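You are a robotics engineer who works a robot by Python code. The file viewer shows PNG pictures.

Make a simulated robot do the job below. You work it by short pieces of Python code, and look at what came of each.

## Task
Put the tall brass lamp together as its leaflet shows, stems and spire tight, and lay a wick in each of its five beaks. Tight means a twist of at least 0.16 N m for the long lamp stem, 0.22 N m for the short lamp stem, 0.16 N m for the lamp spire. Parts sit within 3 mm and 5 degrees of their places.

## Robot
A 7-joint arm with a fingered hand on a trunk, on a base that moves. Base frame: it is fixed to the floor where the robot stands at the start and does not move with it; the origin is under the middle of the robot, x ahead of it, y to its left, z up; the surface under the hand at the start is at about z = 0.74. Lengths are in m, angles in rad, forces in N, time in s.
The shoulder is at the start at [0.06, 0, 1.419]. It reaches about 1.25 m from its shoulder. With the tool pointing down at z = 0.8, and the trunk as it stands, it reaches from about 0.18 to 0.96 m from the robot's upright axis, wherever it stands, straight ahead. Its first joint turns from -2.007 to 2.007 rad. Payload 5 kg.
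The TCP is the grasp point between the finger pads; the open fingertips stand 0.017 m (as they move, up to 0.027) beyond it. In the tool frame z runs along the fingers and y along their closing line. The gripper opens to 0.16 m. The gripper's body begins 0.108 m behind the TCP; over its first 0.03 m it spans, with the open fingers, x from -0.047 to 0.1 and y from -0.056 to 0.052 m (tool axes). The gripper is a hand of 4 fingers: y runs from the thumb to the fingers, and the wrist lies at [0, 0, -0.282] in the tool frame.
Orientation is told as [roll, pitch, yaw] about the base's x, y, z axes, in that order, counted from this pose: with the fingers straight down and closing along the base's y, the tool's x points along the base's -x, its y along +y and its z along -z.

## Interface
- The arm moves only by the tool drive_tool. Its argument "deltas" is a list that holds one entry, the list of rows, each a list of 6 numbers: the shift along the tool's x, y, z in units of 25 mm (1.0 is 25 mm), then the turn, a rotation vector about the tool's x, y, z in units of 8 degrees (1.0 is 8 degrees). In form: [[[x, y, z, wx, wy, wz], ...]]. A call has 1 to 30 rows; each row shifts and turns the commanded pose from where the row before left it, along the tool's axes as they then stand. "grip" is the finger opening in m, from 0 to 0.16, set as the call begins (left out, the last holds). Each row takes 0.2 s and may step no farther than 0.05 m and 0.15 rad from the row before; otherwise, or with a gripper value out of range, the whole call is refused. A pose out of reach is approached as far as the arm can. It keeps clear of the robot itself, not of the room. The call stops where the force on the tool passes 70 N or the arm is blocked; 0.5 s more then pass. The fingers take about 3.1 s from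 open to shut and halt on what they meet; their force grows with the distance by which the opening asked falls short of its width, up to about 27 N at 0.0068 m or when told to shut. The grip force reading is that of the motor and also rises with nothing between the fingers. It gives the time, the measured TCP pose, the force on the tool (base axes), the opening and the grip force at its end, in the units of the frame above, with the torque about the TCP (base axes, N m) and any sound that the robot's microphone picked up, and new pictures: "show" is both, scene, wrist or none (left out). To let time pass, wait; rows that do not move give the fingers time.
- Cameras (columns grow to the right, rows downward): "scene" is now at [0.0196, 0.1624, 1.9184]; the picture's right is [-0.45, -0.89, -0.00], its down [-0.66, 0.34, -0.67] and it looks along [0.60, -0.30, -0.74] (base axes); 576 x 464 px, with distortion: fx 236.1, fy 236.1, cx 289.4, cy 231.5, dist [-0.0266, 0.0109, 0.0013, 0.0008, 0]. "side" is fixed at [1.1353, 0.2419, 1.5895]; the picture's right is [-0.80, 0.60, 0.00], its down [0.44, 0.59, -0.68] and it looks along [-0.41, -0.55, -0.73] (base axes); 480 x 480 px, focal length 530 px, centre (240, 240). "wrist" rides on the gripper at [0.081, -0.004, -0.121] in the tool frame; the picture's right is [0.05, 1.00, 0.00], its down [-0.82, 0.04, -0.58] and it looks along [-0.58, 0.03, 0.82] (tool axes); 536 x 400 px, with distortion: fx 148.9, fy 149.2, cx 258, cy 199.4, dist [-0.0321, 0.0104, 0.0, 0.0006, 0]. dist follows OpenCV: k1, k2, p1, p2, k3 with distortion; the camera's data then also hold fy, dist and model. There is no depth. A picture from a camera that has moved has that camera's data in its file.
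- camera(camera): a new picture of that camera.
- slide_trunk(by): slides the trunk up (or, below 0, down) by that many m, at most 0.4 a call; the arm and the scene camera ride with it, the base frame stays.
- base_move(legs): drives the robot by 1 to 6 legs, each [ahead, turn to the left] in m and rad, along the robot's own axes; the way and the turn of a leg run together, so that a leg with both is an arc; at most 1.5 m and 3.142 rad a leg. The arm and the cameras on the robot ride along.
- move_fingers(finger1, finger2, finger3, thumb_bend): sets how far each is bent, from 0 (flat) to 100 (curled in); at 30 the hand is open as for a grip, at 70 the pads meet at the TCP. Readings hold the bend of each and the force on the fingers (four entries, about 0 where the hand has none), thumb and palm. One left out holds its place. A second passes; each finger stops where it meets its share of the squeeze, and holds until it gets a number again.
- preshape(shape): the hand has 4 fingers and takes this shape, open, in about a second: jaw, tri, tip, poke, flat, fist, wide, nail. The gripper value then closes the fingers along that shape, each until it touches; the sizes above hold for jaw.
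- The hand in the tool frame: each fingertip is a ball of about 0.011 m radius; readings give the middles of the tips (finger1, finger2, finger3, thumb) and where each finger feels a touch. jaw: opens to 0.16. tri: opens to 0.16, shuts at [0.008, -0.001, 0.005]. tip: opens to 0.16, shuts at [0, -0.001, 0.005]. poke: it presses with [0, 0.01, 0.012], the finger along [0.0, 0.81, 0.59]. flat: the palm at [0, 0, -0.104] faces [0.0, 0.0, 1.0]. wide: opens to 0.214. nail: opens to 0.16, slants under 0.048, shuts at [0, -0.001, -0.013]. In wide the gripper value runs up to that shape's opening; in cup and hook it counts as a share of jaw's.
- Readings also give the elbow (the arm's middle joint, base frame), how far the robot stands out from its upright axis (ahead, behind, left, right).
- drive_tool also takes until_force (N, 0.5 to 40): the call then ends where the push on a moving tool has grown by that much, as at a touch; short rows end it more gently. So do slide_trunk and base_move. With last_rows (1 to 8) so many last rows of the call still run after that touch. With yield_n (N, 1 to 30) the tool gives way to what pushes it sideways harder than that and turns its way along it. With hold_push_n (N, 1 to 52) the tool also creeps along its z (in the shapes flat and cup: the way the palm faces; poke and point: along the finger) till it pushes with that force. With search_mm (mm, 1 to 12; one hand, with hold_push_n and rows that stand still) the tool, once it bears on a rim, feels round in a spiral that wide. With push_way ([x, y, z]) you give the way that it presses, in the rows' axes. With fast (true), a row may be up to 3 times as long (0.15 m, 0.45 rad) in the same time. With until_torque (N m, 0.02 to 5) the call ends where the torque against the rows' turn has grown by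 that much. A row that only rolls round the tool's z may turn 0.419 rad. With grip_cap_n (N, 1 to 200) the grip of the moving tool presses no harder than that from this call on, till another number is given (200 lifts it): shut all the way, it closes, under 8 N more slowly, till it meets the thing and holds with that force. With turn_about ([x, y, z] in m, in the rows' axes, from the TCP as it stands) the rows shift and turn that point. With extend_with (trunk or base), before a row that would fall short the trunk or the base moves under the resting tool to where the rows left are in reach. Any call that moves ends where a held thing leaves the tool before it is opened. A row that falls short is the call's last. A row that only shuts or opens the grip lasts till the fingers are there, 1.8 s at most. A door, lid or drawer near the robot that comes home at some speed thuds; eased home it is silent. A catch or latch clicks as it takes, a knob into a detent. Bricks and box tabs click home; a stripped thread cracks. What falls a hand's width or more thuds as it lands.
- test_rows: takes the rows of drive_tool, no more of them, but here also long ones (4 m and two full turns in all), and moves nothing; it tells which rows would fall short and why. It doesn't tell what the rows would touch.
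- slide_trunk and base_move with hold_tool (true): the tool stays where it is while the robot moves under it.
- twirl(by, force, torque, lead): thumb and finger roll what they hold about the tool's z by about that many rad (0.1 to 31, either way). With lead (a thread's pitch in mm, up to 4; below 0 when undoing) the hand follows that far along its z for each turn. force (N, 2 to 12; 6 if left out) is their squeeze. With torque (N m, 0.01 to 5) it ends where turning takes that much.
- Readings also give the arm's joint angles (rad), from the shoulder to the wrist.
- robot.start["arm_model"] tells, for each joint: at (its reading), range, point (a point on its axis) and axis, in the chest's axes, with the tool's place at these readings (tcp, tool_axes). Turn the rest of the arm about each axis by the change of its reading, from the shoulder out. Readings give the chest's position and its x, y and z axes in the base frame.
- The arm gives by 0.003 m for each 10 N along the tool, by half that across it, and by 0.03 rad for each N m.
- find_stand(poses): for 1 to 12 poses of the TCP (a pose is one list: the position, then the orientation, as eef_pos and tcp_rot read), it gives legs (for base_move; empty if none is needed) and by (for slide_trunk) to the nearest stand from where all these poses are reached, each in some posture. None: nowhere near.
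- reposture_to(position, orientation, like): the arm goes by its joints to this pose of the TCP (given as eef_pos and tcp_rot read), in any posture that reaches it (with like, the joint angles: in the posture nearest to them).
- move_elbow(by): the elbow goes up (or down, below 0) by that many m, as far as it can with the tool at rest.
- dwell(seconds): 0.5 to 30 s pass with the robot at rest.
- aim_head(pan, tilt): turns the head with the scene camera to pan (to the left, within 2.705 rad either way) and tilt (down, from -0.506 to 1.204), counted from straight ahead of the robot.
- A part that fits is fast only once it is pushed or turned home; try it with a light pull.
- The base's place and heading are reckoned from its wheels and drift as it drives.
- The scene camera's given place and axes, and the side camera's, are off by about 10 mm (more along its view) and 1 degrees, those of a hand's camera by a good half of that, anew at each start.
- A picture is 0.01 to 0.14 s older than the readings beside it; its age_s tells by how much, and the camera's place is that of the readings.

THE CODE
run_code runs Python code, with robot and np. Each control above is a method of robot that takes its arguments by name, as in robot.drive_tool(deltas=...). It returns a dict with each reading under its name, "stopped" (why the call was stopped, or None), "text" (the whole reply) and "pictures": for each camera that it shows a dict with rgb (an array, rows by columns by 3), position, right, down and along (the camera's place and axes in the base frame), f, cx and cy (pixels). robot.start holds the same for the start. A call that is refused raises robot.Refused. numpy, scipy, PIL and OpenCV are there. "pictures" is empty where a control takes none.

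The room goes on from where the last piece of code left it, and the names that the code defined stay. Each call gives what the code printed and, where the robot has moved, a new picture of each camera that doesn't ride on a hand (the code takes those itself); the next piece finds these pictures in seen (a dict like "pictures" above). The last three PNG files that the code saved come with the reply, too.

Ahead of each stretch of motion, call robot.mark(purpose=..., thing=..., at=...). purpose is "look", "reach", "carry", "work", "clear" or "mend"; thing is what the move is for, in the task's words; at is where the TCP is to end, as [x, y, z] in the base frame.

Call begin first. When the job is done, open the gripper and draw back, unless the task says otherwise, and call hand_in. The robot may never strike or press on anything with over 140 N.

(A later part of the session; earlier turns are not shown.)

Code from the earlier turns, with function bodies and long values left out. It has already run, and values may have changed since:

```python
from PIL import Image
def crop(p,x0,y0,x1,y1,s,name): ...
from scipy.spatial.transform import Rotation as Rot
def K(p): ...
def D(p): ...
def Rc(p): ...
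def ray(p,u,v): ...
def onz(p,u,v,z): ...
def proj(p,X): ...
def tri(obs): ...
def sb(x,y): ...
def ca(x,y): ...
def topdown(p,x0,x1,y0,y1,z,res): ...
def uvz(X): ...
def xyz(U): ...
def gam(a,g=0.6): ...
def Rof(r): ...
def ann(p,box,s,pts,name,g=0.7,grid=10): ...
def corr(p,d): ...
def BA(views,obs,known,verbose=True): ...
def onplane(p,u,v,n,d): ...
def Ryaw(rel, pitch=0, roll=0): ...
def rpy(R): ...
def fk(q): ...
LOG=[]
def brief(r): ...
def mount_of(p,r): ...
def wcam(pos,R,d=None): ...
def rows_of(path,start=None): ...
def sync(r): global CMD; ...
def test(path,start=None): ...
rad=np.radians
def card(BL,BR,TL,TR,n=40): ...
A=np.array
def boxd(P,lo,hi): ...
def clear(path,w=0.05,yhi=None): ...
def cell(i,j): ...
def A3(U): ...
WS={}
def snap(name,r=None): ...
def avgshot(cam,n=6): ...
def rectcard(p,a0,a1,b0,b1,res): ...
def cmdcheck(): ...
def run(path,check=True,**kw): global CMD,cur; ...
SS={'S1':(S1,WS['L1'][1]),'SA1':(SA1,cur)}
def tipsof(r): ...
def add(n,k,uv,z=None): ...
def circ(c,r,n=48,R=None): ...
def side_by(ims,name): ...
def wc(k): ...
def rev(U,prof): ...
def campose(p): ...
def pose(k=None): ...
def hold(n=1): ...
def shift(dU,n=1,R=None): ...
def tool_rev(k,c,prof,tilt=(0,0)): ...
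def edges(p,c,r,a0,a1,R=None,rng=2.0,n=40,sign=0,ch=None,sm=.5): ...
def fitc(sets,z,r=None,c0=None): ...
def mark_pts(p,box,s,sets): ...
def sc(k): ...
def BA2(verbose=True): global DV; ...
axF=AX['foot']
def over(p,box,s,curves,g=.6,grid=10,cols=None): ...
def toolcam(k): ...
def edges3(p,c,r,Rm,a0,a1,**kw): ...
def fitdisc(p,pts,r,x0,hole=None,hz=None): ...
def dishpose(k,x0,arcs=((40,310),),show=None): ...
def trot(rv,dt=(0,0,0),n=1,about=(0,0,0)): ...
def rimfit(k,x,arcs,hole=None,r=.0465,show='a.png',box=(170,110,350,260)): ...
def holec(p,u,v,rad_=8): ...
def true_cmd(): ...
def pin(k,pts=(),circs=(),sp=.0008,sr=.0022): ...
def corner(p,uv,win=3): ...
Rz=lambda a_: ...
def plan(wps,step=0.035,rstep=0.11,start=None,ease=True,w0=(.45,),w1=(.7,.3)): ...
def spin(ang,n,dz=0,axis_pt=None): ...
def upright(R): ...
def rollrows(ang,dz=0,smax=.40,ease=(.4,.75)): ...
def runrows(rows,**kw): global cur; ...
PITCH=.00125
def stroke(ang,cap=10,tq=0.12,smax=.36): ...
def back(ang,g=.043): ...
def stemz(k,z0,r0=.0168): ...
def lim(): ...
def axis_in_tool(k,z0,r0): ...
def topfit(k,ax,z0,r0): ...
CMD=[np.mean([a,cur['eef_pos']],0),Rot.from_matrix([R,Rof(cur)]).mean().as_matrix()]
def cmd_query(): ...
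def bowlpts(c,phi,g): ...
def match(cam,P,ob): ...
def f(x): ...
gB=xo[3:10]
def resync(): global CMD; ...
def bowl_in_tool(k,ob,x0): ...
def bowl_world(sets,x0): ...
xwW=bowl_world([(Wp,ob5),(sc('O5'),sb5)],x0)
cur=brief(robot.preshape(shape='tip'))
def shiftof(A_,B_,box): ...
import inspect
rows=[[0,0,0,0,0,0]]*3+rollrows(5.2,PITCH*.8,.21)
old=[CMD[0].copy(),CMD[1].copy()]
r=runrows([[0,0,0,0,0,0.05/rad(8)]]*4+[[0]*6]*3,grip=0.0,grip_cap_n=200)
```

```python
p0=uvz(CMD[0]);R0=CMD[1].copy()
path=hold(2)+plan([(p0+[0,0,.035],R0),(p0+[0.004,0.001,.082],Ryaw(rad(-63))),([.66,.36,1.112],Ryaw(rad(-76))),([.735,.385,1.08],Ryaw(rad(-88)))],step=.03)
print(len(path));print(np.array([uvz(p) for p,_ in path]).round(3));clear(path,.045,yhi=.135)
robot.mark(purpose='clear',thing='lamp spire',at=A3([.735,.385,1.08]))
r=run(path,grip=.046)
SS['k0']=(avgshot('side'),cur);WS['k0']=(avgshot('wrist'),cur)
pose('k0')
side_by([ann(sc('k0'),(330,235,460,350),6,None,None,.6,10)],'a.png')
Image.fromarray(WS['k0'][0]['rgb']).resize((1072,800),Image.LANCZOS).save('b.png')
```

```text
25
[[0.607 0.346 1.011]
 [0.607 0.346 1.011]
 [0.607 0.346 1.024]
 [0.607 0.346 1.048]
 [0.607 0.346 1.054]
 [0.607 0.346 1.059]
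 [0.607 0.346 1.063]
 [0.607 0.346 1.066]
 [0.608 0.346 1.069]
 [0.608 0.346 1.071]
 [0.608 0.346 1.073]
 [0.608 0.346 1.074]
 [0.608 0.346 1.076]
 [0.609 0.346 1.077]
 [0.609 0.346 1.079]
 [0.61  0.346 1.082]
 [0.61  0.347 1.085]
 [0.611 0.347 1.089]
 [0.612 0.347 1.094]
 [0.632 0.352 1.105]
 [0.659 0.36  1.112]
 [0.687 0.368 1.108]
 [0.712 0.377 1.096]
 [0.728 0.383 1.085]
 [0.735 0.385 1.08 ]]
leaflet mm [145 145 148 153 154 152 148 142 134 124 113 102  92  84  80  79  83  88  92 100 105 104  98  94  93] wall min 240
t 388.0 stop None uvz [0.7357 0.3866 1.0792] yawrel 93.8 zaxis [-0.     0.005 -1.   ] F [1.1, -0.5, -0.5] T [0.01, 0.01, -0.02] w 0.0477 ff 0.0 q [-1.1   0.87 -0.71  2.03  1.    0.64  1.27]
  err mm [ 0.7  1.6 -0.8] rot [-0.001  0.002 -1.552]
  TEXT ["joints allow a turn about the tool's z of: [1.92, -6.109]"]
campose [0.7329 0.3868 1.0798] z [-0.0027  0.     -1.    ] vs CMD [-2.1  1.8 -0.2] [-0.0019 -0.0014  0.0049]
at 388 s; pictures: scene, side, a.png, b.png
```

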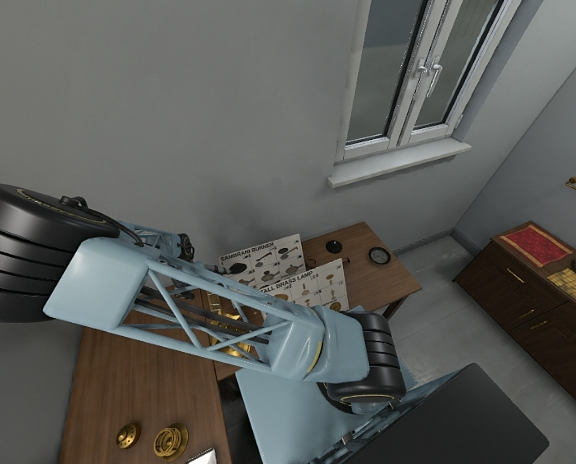

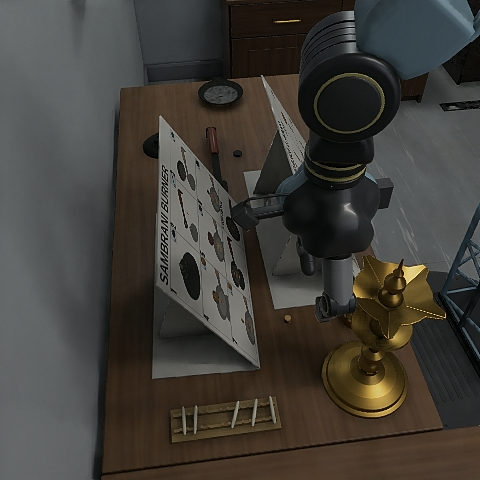

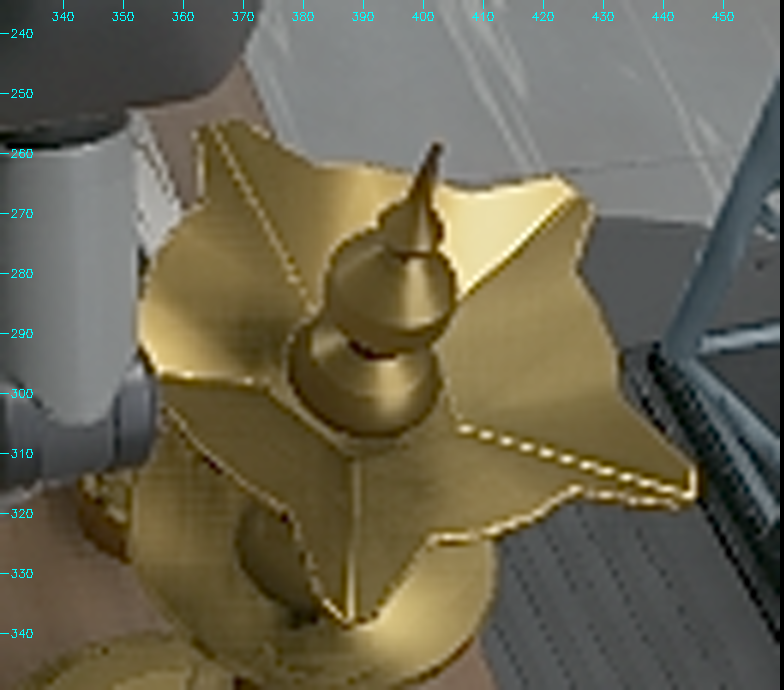

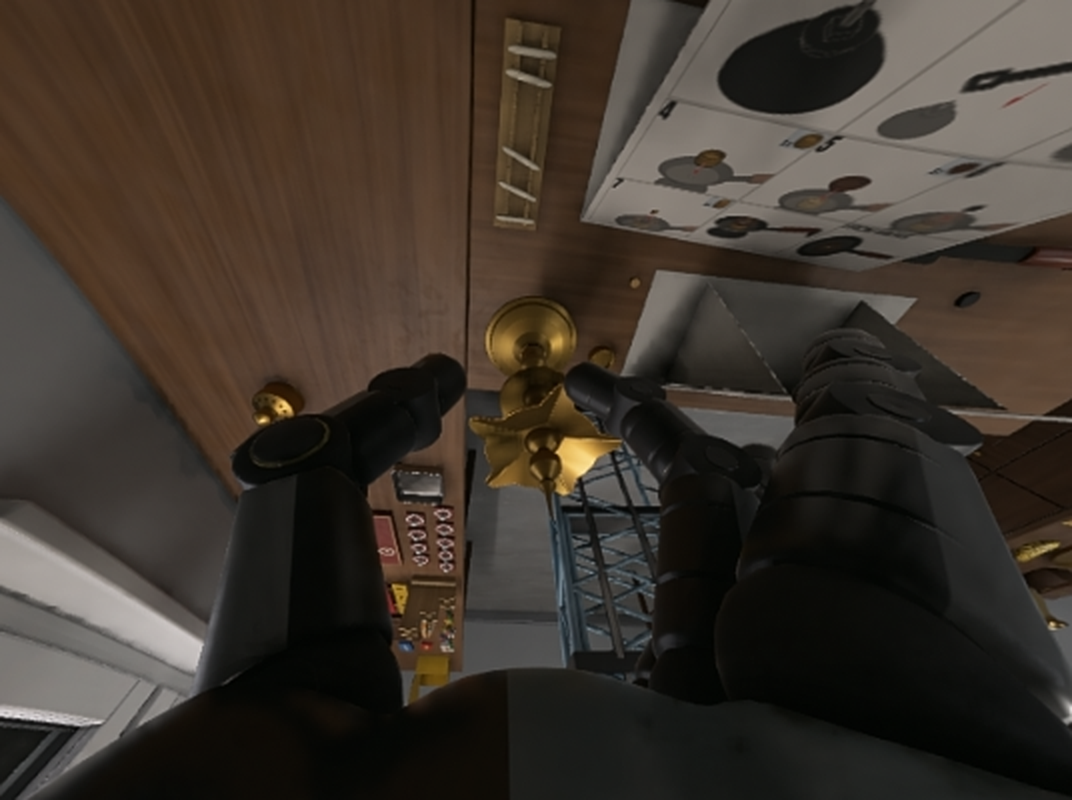

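```python
R0=np.diag([-1.,1,-1])
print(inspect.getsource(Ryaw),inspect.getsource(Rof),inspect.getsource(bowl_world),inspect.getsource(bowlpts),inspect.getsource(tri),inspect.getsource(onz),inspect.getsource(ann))
brief(cur);LOG.pop();resync();pose('k0')
side_by([ann(sc('k0'),(165,388,290,448),11,None,None,.8,10)],'a.png')
side_by([ann(wc('k0'),(235,0,295,125),9,None,None,.6,10),ann(wc('k0'),(225,140,320,260),9,None,None,.6,10)],'b.png')
```

```text
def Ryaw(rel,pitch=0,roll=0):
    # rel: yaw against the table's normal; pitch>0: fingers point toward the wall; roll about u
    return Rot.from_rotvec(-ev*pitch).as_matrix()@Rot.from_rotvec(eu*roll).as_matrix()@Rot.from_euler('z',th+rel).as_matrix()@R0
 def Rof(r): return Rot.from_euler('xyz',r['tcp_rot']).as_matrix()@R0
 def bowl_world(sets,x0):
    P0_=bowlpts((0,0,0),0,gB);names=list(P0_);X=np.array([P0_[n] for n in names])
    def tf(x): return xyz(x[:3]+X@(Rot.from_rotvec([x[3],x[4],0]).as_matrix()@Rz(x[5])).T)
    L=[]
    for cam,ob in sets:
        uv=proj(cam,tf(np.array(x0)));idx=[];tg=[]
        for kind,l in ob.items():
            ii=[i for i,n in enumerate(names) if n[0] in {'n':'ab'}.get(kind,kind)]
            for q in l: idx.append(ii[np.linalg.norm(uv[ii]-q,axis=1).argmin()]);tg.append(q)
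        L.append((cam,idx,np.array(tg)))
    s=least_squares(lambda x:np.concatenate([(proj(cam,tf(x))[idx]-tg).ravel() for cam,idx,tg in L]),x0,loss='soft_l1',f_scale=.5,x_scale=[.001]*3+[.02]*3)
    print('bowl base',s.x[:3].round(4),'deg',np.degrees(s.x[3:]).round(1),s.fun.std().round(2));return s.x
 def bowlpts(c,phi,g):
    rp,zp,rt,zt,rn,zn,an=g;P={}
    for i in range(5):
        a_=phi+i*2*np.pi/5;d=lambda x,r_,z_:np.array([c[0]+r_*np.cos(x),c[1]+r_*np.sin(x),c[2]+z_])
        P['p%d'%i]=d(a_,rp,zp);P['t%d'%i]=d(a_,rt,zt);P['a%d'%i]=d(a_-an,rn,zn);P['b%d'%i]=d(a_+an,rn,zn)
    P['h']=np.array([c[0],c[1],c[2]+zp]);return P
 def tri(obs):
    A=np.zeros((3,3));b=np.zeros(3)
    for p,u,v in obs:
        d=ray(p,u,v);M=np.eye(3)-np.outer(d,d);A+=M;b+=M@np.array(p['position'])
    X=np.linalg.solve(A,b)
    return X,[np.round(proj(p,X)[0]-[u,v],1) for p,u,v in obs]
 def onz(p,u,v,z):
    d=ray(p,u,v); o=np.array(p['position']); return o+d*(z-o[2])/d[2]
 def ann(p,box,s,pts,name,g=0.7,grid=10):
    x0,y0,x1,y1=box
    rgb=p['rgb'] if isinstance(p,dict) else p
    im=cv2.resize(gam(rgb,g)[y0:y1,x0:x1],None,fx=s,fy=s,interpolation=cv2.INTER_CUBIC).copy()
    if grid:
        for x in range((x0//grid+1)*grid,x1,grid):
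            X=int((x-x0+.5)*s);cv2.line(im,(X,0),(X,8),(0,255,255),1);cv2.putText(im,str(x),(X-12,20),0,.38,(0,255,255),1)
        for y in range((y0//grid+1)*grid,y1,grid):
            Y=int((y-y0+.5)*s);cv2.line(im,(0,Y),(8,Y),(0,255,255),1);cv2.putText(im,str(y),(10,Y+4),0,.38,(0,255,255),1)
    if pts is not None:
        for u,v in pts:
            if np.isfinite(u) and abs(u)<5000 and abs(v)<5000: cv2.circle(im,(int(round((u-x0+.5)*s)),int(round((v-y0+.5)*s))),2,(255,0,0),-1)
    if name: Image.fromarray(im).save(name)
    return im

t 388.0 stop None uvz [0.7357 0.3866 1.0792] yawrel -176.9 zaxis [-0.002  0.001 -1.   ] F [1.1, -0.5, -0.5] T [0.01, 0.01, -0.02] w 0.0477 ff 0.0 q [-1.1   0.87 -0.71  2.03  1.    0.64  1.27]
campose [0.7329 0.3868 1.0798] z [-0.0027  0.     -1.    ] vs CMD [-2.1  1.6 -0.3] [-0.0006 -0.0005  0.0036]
at 388 s; pictures: scene, side, a.png, b.png
```

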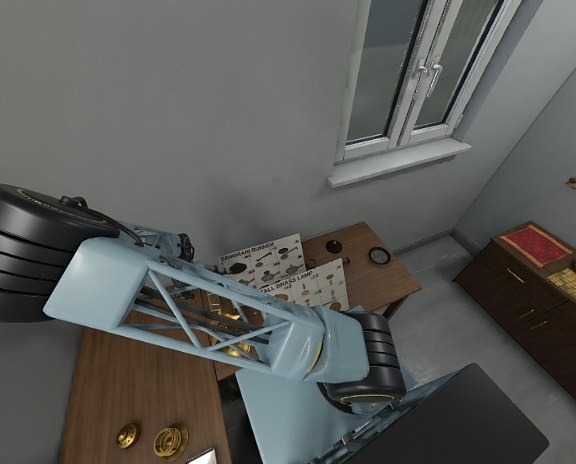

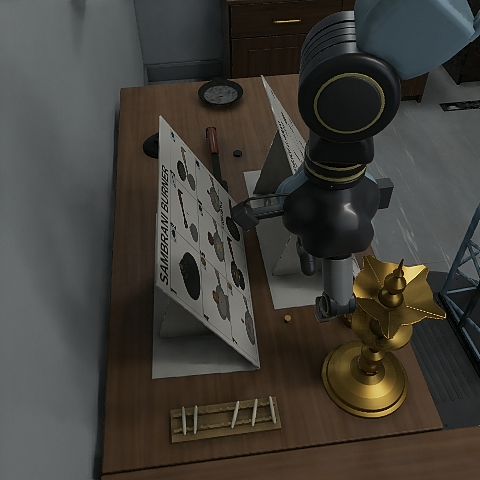

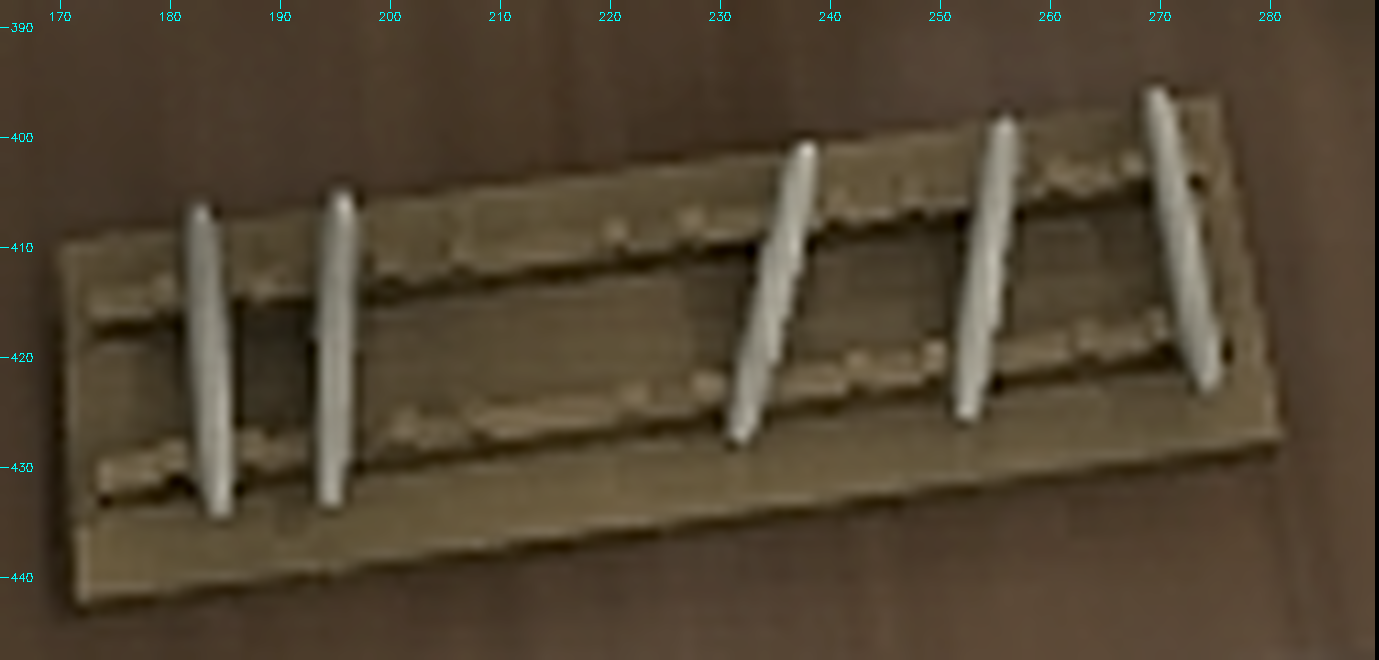

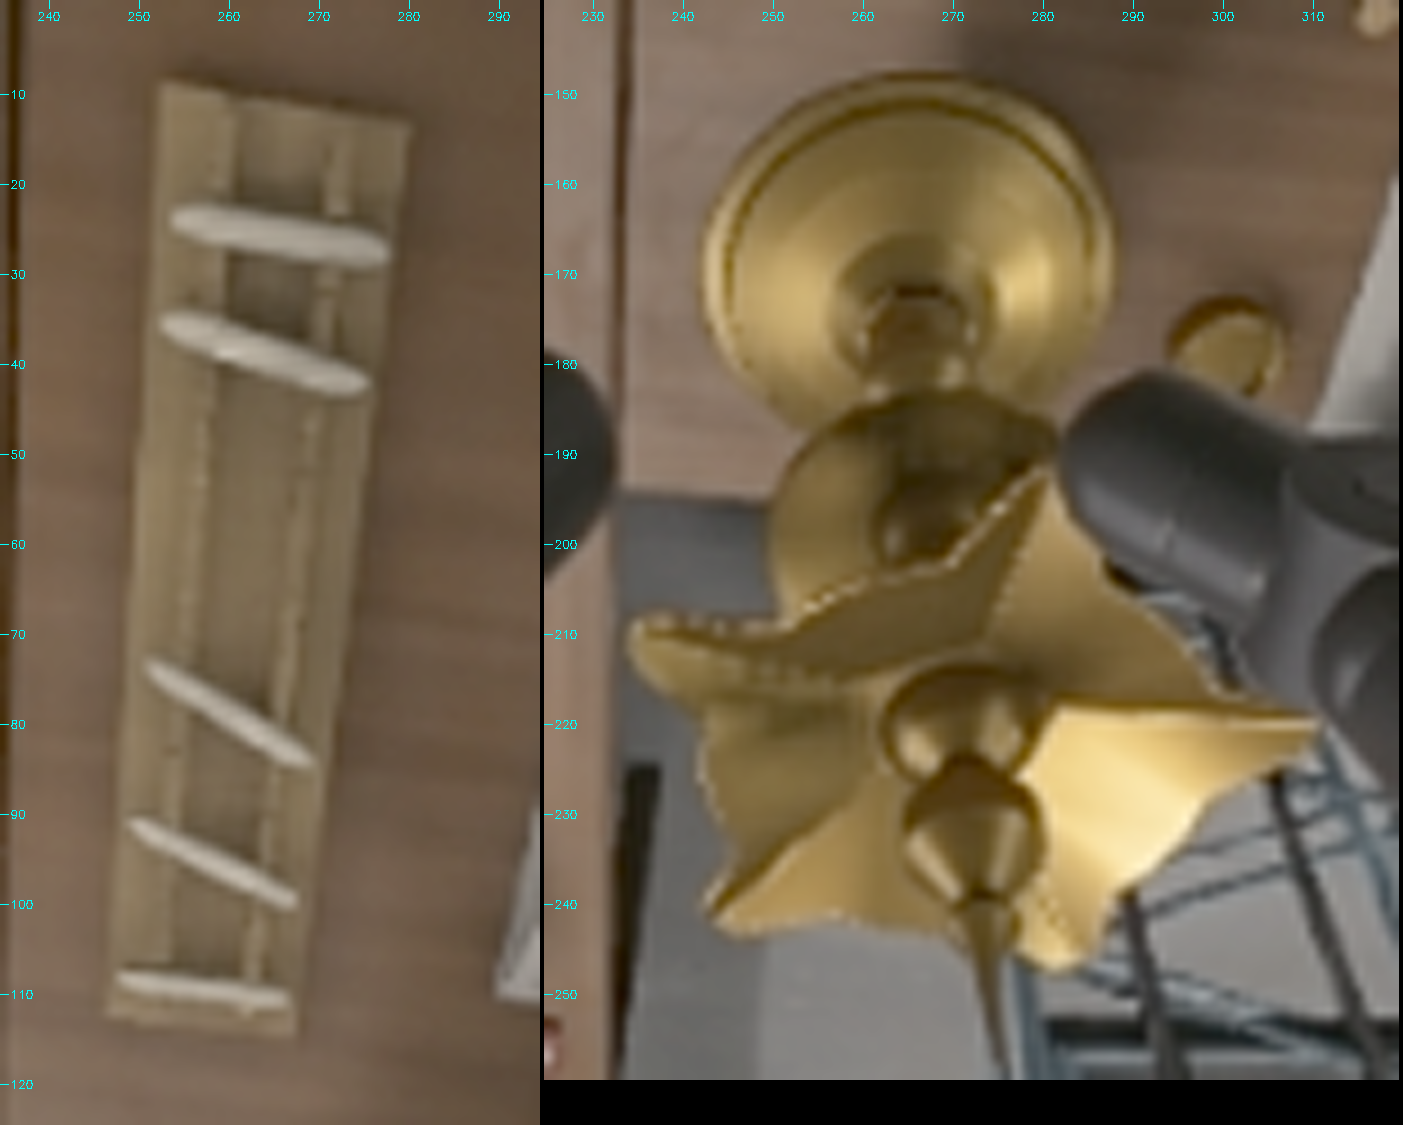

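```python
sd={1:((182.7,406.0),(184.6,434.7)),2:((195.7,404.7),(194.5,433.8)),3:((237.9,400.3),(231.6,428.0)),4:((256.1,398.0),(252.3,426.0)),5:((269.6,395.4),(274.7,423.2))}
wr={1:((277.8,27.5),(253.5,23.8)),2:((275.5,42.3),(252.4,35.5)),3:((269.3,84.2),(250.7,73.4)),4:((267.6,99.7),(248.8,90.9)),5:((266.6,110.6),(247.5,108.3))}
WK={}
for i in sd:
    E=[]
    for a_,b_ in zip(sd[i],wr[i]):
        X,res=tri([(sc('k0'),*a_),(wc('k0'),*b_)]);E.append(uvz(X));print(i,uvz(X).round(4),res,uvz(onz(sc('k0'),*a_,.7565)).round(4),uvz(onz(wc('k0'),*b_,.7565)).round(4))
    E=np.array(E);WK[i]=E;d=E[1]-E[0];print('   centre',E.mean(0).round(4),'len',np.linalg.norm(d).round(4),'dir',np.degrees(np.arctan2(d[1],d[0])).round(1))
# rails
for a_,b_ in [((173,415),(272.5,15)),((173.3,430.3),(259.7,12))]:
    X,res=tri([(sc('k0'),*a_),(wc('k0'),*b_)]);print(uvz(X).round(4),res)
for z in (.7525,):
    for q in [(215,410.5),(215,425),(173,415),(173.3,430.3),(263,404),(263,419.3)]: print(q,uvz(onz(sc('k0'),*q,z)).round(4))
x=np.array(xwW);x[5]-=rad(6)
xw2=bowl_world([(sc('k0'),{'t':[(445.3,317),(388.2,338.5),(426.3,266.5),(365,255.5)],'p':[(405.8,305.8),(389,310.8),(374,298.3)],'n':[(426,316),(401.3,324.3),(378,320.5),(425.5,279.5),(432.5,300)]}),
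  (wc('k0'),{'t':[(280.2,191.5),(310.6,220),(243,240)],'p':[(273.7,210.3)]})],x)
Pb=bowlpts(xw2[:3],xw2[5],gB)
side_by([over(sc('k0'),(330,235,460,350),6,[xyz(np.array(list(Pb.values())))]),over(wc('k0'),(225,180,320,260),8,[xyz(np.array(list(Pb.values())))])],'a.png')
```

```text
1 [0.9258 0.364  0.7579] [array([0.3, 0.1]), array([ 0.1, -0.3])] [0.9263 0.363  0.7565] [0.9257 0.3641 0.7565]
1 [0.9255 0.4131 0.7578] [array([0.3, 0.1]), array([ 0.1, -0.4])] [0.9261 0.4123 0.7565] [0.9254 0.4133 0.7565]
   centre [0.9257 0.3885 0.7578] len 0.0491 dir 90.3
2 [0.9042 0.3651 0.7591] [array([0.2, 0.1]), array([ 0.1, -0.2])] [0.9045 0.3637 0.7565] [0.9045 0.365  0.7565]
2 [0.9095 0.4139 0.7578] [array([0.4, 0.1]), array([ 0.1, -0.4])] [0.9102 0.413  0.7565] [0.9091 0.4142 0.7565]
   centre [0.9068 0.3895 0.7585] len 0.0491 dir 83.8
3 [0.8333 0.3676 0.7607] [array([0.2, 0. ]), array([ 0.1, -0.2])] [0.8334 0.3655 0.7565] [0.8331 0.3675 0.7565]
3 [0.849  0.4125 0.7582] [array([0.5, 0.1]), array([ 0.1, -0.4])] [0.8497 0.4116 0.7565] [0.8483 0.4128 0.7565]
   centre [0.8411 0.3901 0.7595] len 0.0476 dir 70.7
4 [0.8024 0.3672 0.7598] [array([0.2, 0. ]), array([ 0. , -0.1])] [0.8024 0.3656 0.7565] [0.802  0.3671 0.7565]
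4 [0.8156 0.4145 0.7601] [array([0.4, 0. ]), array([ 0.1, -0.3])] [0.8159 0.4128 0.7565] [0.815  0.4147 0.7565]
   centre [0.809  0.3909 0.76  ] len 0.049 dir 74.4
5 [0.7792 0.3666 0.7617] [array([ 0.3, -0. ]), array([ 0. , -0.2])] [0.7791 0.364  0.7565] [0.7784 0.3663 0.7565]
5 [0.7791 0.4151 0.7611] [array([ 0.3, -0. ]), array([ 0. , -0.2])] [0.779  0.4131 0.7565] [0.7784 0.4154 0.7565]
   centre [0.7792 0.3908 0.7614] len 0.0485 dir 90.1
[0.9421 0.3768 0.7556] [array([0.7, 0.3]), array([ 0.4, -0.9])]
[0.9431 0.4024 0.7548] [array([0.5, 0.2]), array([ 0.3, -0.7])]
(215, 410.5) [0.8735 0.3764 0.7525]
(215, 425) [0.8759 0.4012 0.7525]
(173, 415) [0.9434 0.3747 0.7525]
(173.3, 430.3) [0.9441 0.4008 0.7525]
(263, 404) [0.7922 0.3759 0.7525]
(263, 419.3) [0.7965 0.4023 0.7525]
bowl base [0.6062 0.3461 0.9725] deg [  1.5   0.2 139.5] 8.91
at 388 s; pictures: a.png
```

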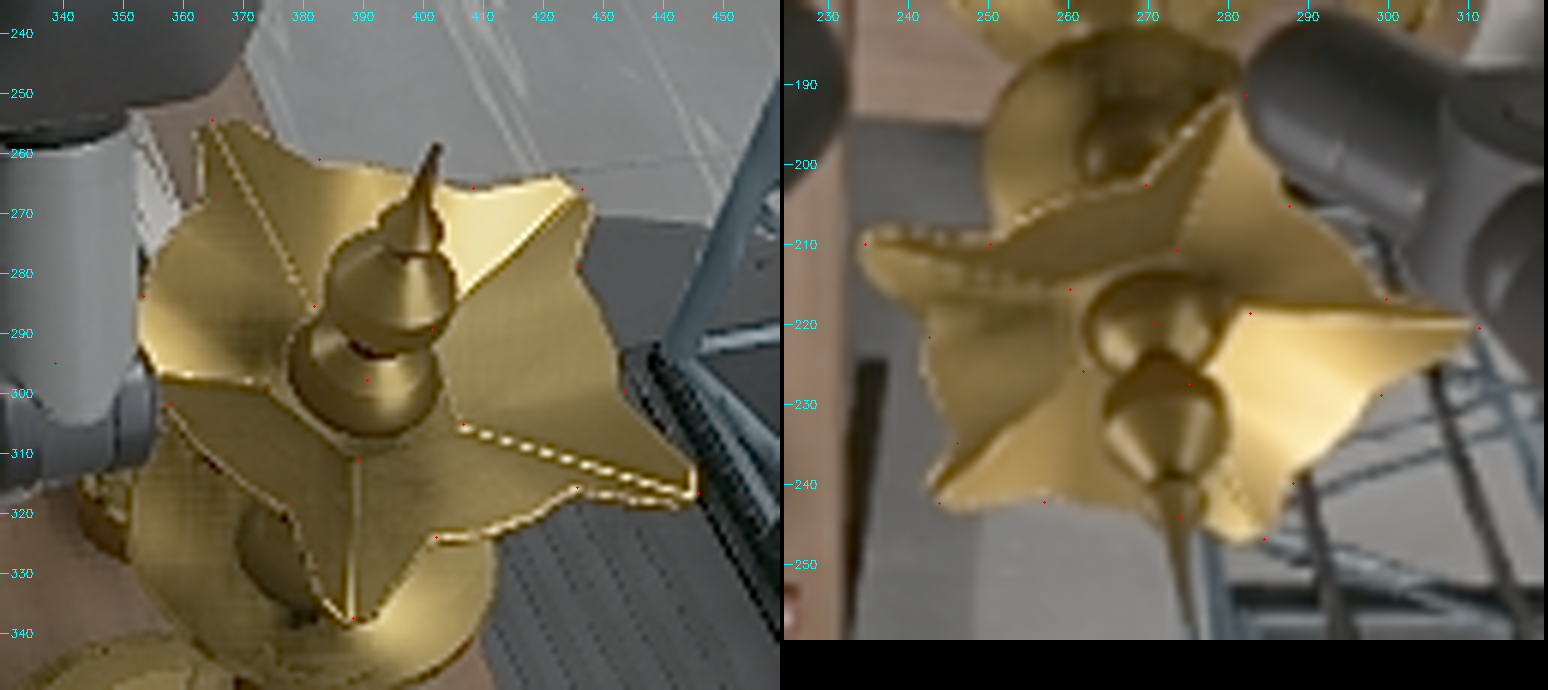

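```python
def lamp_pts():
    P=[]
    for r_,z_ in [(.075,.75),(.02,.80),(.02,.85),(.058,.895),(.058,.905),(.02,.94),(.057,.991),(.018,.98),(.016,1.006),(.007,1.03),(.001,1.062)]:
        a_=np.linspace(0,2*np.pi,36,endpoint=False);P.append(np.c_[axF[0]+r_*np.cos(a_),axF[1]+r_*np.sin(a_),np.full(36,z_)])
    for k in range(5):
        a_=xw2[5]+k*2*np.pi/5
        for r_ in (.065,.072,.079,.083): P.append([[axF[0]+r_*np.cos(a_),axF[1]+r_*np.sin(a_),.992]])
    return np.vstack(P)
LP=lamp_pts()
def clearL(path,ws=None,yhi=.135):
    out=[]
    for j,(p,R) in enumerate(path):
        w=.02 if ws is None else ws[min(j,len(ws)-1)];ye=max(.08,w/2+.026)
        B=[(A([-.05,-.056,-.167]),A([.05,.056,-.104])),(A([.06,-.025,-.141]),A([.1,.02,-.101])),(A([-.041,0,-.108]),A([.041,yhi,.005])),(A([-.013,-ye,-.108]),A([.013,0,.012])),(A([-.06,-.06,-.36]),A([.06,.06,-.167]))]
        Q=(xyz(LP)-p)@R;out.append(min(boxd(Q,*b) for b in B))
    print('lamp mm',(np.array(out)*1000).round().astype(int))
c5=WK[5].mean(0)
path=plan([([.765,.39,1.04],Ryaw(rad(-140))),([.783,.391,.95],Ryaw(rad(-100))),([c5[0],c5[1],.815],Ryaw(rad(-90)))],step=.028,rstep=.11)
ws=np.maximum(.016,.16-np.arange(len(path))*.0095)
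print(len(path));clear(path,.1,yhi=.135);clearL(path,ws);print(robot.test_rows(deltas=[rows_of(path)])['text'])
```

```text
19
leaflet mm [ 92  94 100  99  82  66  55  50  44  35  24  16  27  33  38  43  45  46  46] wall min 153
lamp mm [82 80 77 75 72 68 65 64 63 62 58 53 49 47 35 34 34 30 30]
every row is in reach
fingertips at the last pose, as now bent (base frame): [[0.994, -0.081, 0.83], [0.9, -0.062, 0.809], [0.964, -0.133, 0.83], [0.839, -0.028, 0.811]]
at 388 s; pictures: scene, side
```

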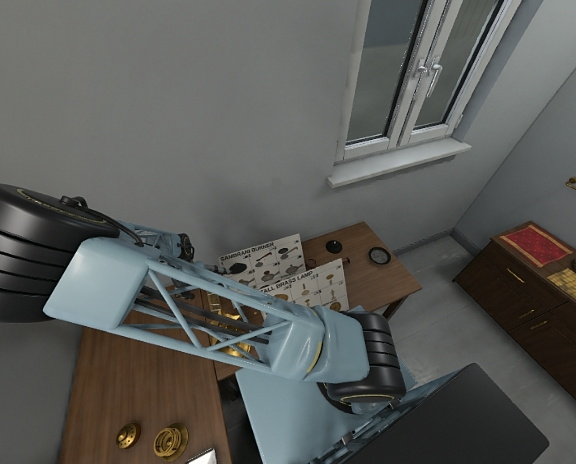

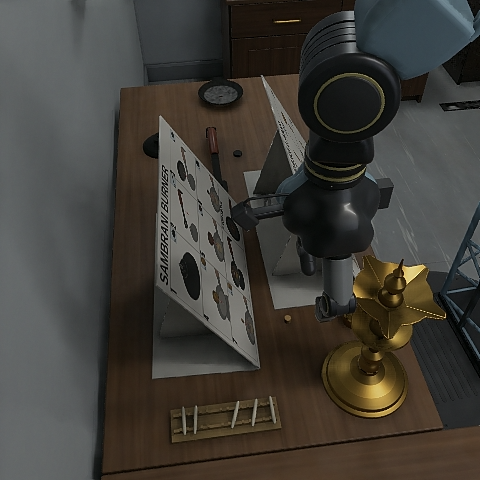

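```python
path=plan([([.76,.398,1.06],Ryaw(rad(-138))),([.779,.402,1.0],Ryaw(rad(-100))),([c5[0],.396,.92],Ryaw(rad(-90))),([c5[0],c5[1],.812],Ryaw(rad(-90)))],step=.032,rstep=.125)
ws=np.maximum(.016,.16-np.arange(len(path))*.0095)
print(len(path));clear(path,.1,yhi=.135);clearL(path,ws)
robot.mark(purpose='reach',thing='wick',at=A3([c5[0],c5[1],.812]))
r=robot.preshape(shape='nail');cur=r;brief(r);print(r['fingertips'],r['bend'])
r=run(path,grip=.016,grip_cap_n=5);print(r['fingertips'],r['bend'])
SS['k1']=(avgshot('side'),cur);WS['k1']=(avgshot('wrist'),cur)
pose('k1')
side_by([ann(sc('k1'),(200,330,340,450),7,None,None,.6,10)],'a.png')
side_by([ann(wc('k1'),(170,90,370,260),6,None,None,.6,10)],'b.png')
```

```text
19
leaflet mm [ 94  98 107 104  88  77  71  69  62  51  42  44  48  52  53  50  48  47  46] wall min 157
lamp mm [84 84 84 84 83 81 80 73 67 63 56 50 46 44 38 34 34 30 30]
t 388.9 stop None uvz [0.7359 0.3868 1.0792] yawrel -176.9 zaxis [-0.001  0.001 -1.   ] F [0.9, -0.8, -0.4] T [0.03, 0.01, 0.02] w 0.1591 ff 0.0 q [-1.1   0.87 -0.71  2.04  1.    0.64  1.27]
[[0.0299, 0.1251, -0.0149], [-0.0003, 0.0886, 0.0071], [-0.0295, 0.1237, -0.0144], [0.0006, -0.0884, 0.0051]] [1.0, 31.0, 2.0, 32.0]
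t 393.2 stop None uvz [0.7795 0.3925 0.813 ] yawrel -89.8 zaxis [ 0.  0. -1.] F [-0.3, 0.2, -0.3] T [0.04, 0.03, 0.0] w 0.0163 ff 0.1 q [-0.62  1.26 -0.16  1.7   0.71  0.24 -0.05]
  err mm [0.3 1.6 1. ] rot [0.    0.    0.004]
  TEXT ["joints allow a turn about the tool's z of: [3.491, -4.538]"]
[[0.0305, 0.1236, -0.0133], [0.0002, 0.0178, -0.0123], [-0.0296, 0.1232, -0.0129], [0.0002, -0.0203, -0.0137]] [2.0, 71.0, 2.0, 57.0]
campose [0.7773 0.3918 0.8132] z [ 0.0015 -0.0009 -1.    ] vs CMD [-1.8  0.9  1.2] [-0.0009 -0.0015  0.0017]
at 393 s; pictures: scene, side, a.png, b.png
```

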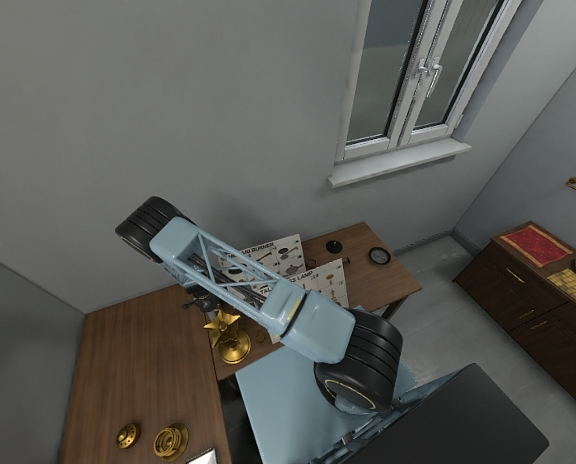

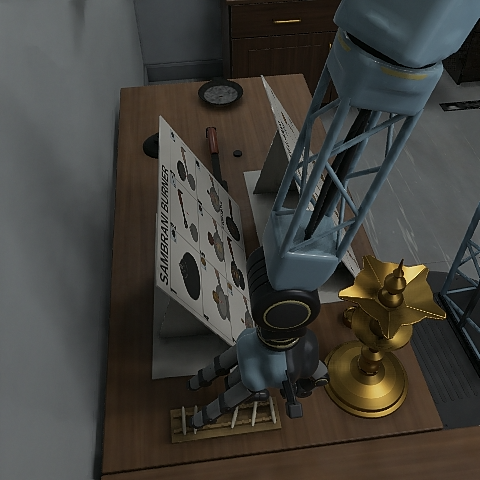

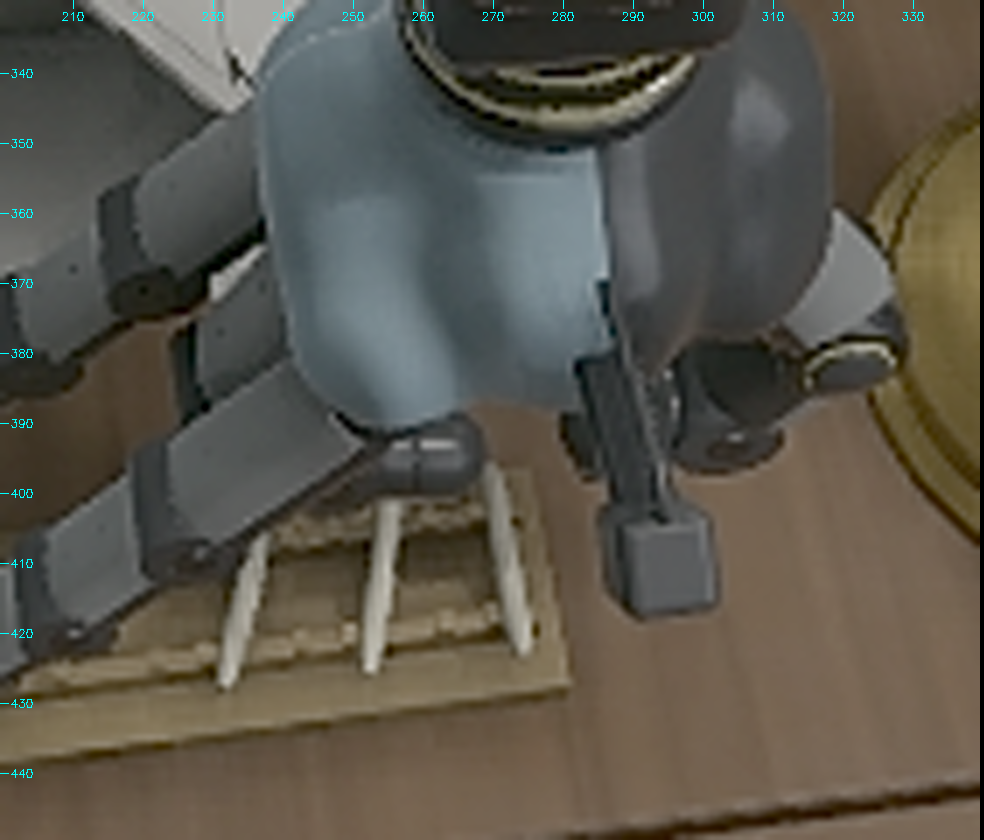

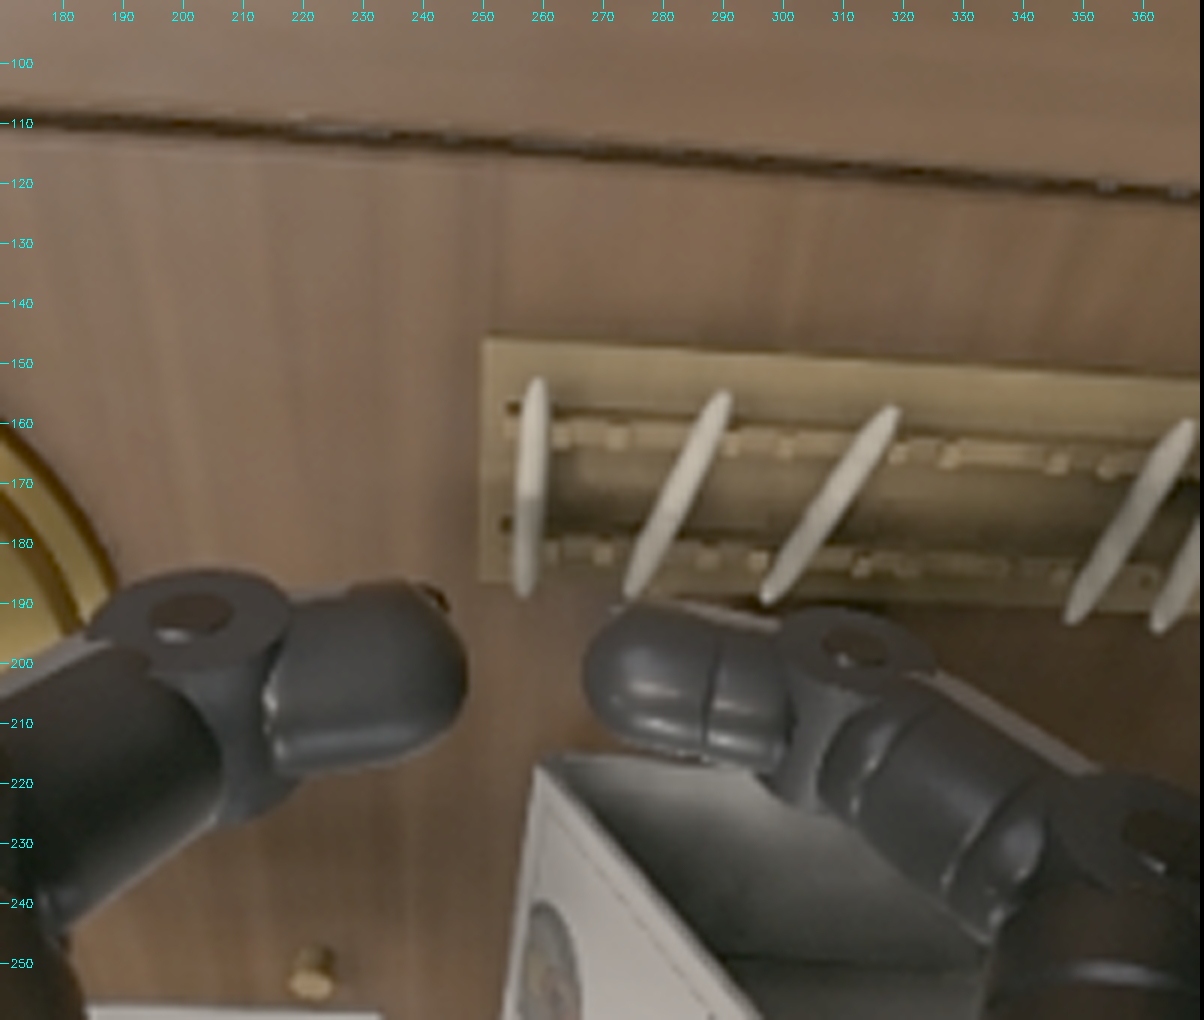

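```python
WS['k1']=(avgshot('wrist',16),cur);SS['k1']=(avgshot('side',12),cur)
side_by([ann(wc('k1'),(180,172,335,232),9,None,None,.45,10)],'a.png')
side_by([ann(sc('k1'),(235,360,335,425),13,None,None,.5,10)],'b.png')
tc=toolcam('k1');print({k:np.round(tc[k],4) for k in ('position','right','down','along')})
for q in [(0,0,0),(0,.0178,-.0123),(0,-.0203,-.0137),(0,0,-.013),(0,.007,0),(0,-.009,0)]: print(q,proj(tc,A(q)))
print(cur['text'])
```

```text
{'position': array([ 0.0761, -0.0044, -0.1166]), 'right': array([ 0.0526,  0.9986, -0.0086]), 'down': array([-0.8162,  0.0381, -0.5766]), 'along': array([-0.5754,  0.0373,  0.817 ])}
(0, 0, 0) [[257.3857 194.059 ]]
(0, 0.0178, -0.0123) [[277.8347 202.5974]]
(0, -0.0203, -0.0137) [[233.7825 201.9074]]
(0, 0, -0.013) [[257.4637 202.3119]]
(0, 0.007, 0) [[264.847  194.3539]]
(0, -0.009, 0) [[247.7545 193.6797]]
time_s: 393.2
eef_pos: [0.8716, -0.0441, 0.813]
tcp_rot: [0.0, 0.0, -2.084]
ft_force: [-0.3, 0.2, -0.3]
ft_torque: [0.04, 0.03, 0.0]
width: 0.0163
finger_force: 0.1
shape: nail
bend: [2.0, 71.0, 2.0, 57.0]
finger forces: [0.1, 0.1, 0.0, 0.0, 0.0, 0.0]
fingertips: [[0.0305, 0.1236, -0.0133], [0.0002, 0.0178, -0.0123], [-0.0296, 0.1232, -0.0129], [0.0002, -0.0203, -0.0137]]
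joint angles: [-0.625, 1.26, -0.161, 1.703, 0.707, 0.237, -0.052]
elbow: [0.7397, 0.0054, 1.5336]
joints allow a turn about the tool's z of: [3.491, -4.538]
trunk travel left (down, up): [-0.776, 0.214]
robot x, y, heading: [0.2005, -0.0469, -0.451]
stands out: [0.742, 0.31, 0.399, 0.35]
chest position: [0.2013, -0.0459, 1.4228]
chest axes: [[0.9004, -0.435, -0.0001], [0.435, 0.9004, -0.0002], [0.0002, 0.0002, 1.0]]
head pan, tilt: [-0.469, 0.833]
at 393 s; pictures: a.png, b.png
```

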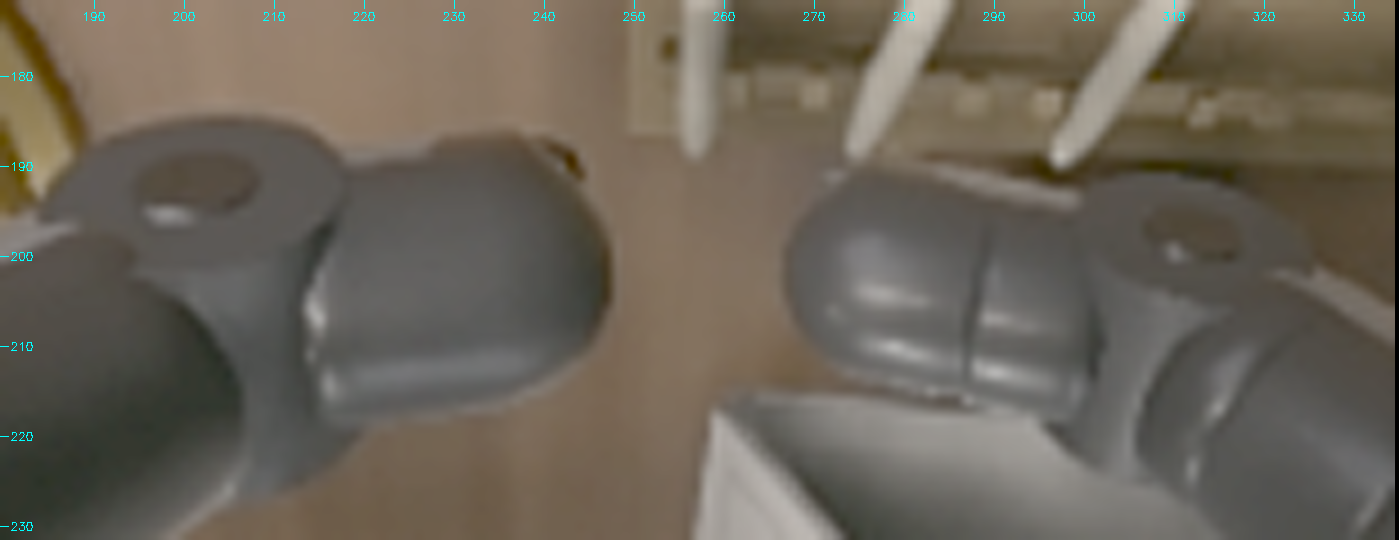

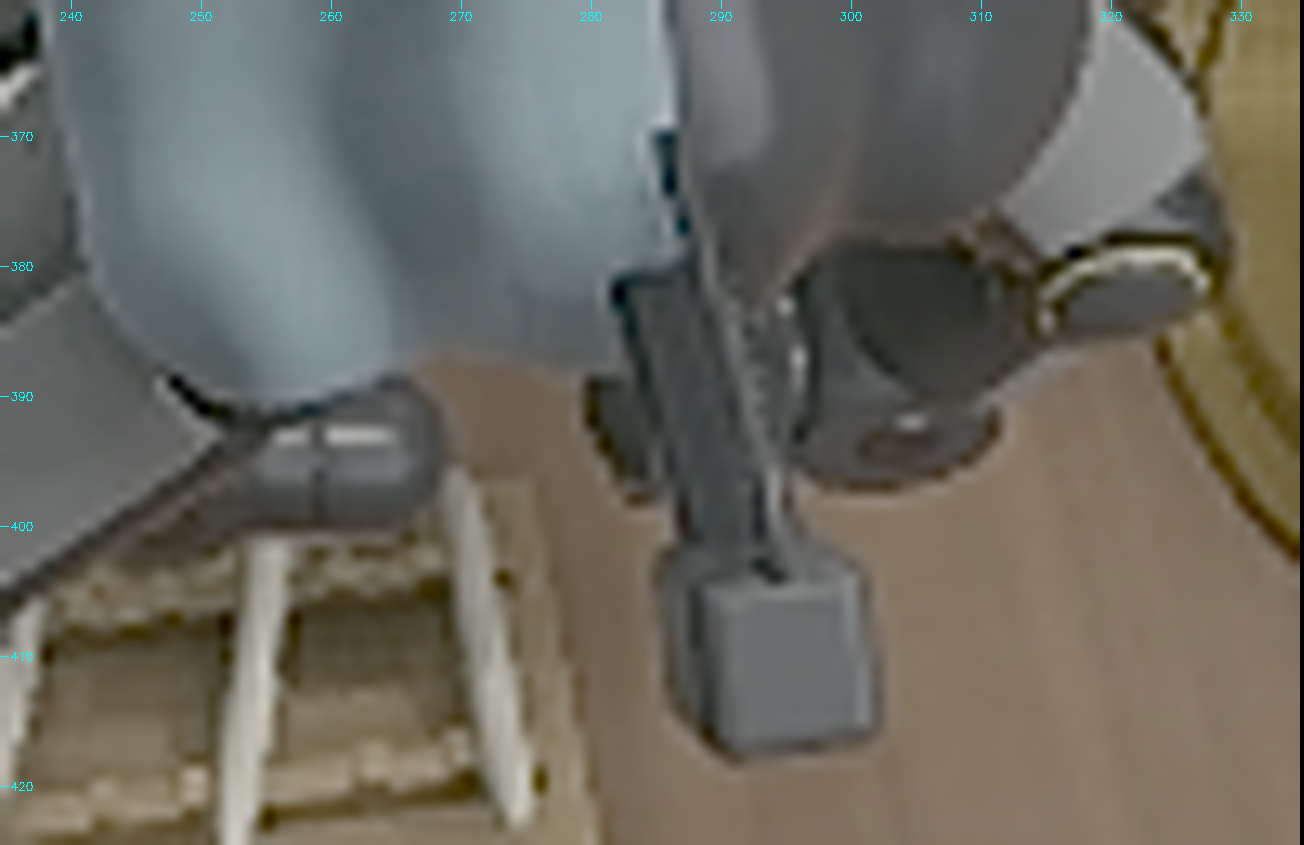

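```python
def onx(cam,u,v,x):
    d=ray(cam,u,v);o=A(cam['position']);return o+d*(x-o[0])/d[0]
for nm,q,xs in [('f hub',(311.7,197.5),(.010,.012,.014)),('t hub',(201.3,191.8),(.011,.013,.015)),('f nail',(270.8,191.2),(.003,.005,.007)),('t nail',(243.8,189.5),(.003,.005,.007)),('t nail back',(228,187.5),(.005,.007)),('f plate',(298,193),(.005,.007))]:
    print(nm,[ (onx(tc,*q,x)*1000).round(1).tolist() for x in xs])
pk,Rk=campose(WS['k1'][0])
X,res=tri([(wc('k1'),201.3,191.8),(sc('k1'),303.7,393.2)]);print('t hub tri',((X-pk)@Rk*1000).round(1),res)
w1={5:((256.8,189.2),(259.2,152.3)),4:((274.2,189.3),(290.5,154.5)),3:((296.8,190),(318.7,157)),2:((347.5,193.5),(367.6,159.2))}
for i in w1:
    E=[]
    for j in (0,1):
        X,res=tri([(sc('k0'),*sd[i][j]),(wc('k0'),*wr[i][j]),(wc('k1'),*w1[i][j])]);E.append(uvz(X));print(i,uvz(X).round(4),[x.tolist() for x in res],uvz(onz(wc('k1'),*w1[i][j],.758)).round(4))
    E=np.array(E);d=E[1]-E[0];print('   centre',E.mean(0).round(4),'len',np.linalg.norm(d).round(4),'dir',np.degrees(np.arctan2(d[1],d[0])).round(1))
side_by([ann(wc('k1'),(240,140,400,205),9,None,None,.8,10)],'a.png')
for q,q2 in [((250.2,145.7),(280.8,427.3)),((249.6,186.3),(275.2,396.2))]:
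    X,res=tri([(wc('k1'),*q),(sc('k0'),*q2)]);print('rack corner',uvz(X).round(4),res)
```

```text
f hub [[10.0, 43.8, -17.2], [12.0, 42.3, -20.2], [14.0, 40.9, -23.2]]
t hub [[11.0, -45.2, -16.8], [13.0, -44.0, -19.8], [15.0, -42.7, -22.9]]
f nail [[3.0, 12.4, 1.2], [5.0, 11.9, -2.1], [7.0, 11.5, -5.3]]
t nail [[3.0, -12.8, 2.3], [5.0, -12.6, -1.0], [7.0, -12.4, -4.3]]
t nail back [[5.0, -27.3, 1.4], [7.0, -26.6, -1.9]]
f plate [[5.0, 36.7, -3.2], [7.0, 35.5, -6.4]]
t hub tri [ 15.9 -41.6 -25. ] [array([0.5, 0.6]), array([0.3, 0.3])]
5 [0.7789 0.3665 0.7622] [[0.5, -0.2], [0.1, -0.0], [0.5, -0.3]] [0.7784 0.3635 0.758 ]
5 [0.7789 0.4149 0.7613] [[0.4, -0.2], [0.1, -0.1], [0.4, -0.4]] [0.7786 0.4134 0.758 ]
   centre [0.7789 0.3907 0.7618] len 0.0484 dir 90.0
4 [0.8021 0.3671 0.7609] [[0.4, -0.4], [0.1, 0.0], [0.6, -0.6]] [0.8018 0.3644 0.758 ]
4 [0.8154 0.4141 0.7599] [[0.5, -0.2], [0.2, -0.2], [0.5, -0.6]] [0.8154 0.4128 0.758 ]
   centre [0.8087 0.3906 0.7604] len 0.0488 dir 74.2
3 [0.8328 0.3671 0.7602] [[0.5, -0.2], [0.3, 0.1], [0.8, -0.5]] [0.8327 0.3649 0.758 ]
3 [0.849  0.4125 0.759 ] [[0.5, -0.2], [0.1, -0.5], [0.0, -0.4]] [0.8496 0.4117 0.758 ]
   centre [0.8409 0.3898 0.7596] len 0.0482 dir 70.4
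2 [0.9039 0.3649 0.7599] [[0.3, -0.3], [0.2, -0.1], [0.4, -0.6]] [0.9052 0.3627 0.758 ]
2 [0.9093 0.4136 0.7588] [[0.4, -0.3], [0.2, -0.5], [0.2, -0.7]] [0.9102 0.4125 0.758 ]
   centre [0.9066 0.3892 0.7594] len 0.0491 dir 83.6
rack corner [0.7681 0.4156 0.742 ] [array([0.4, 0.3]), array([0.3, 0.2])]
rack corner [0.7687 0.363  0.7496] [array([ 0.2, -0.3]), array([ 0.2, -0.3])]
at 393 s; pictures: a.png
```

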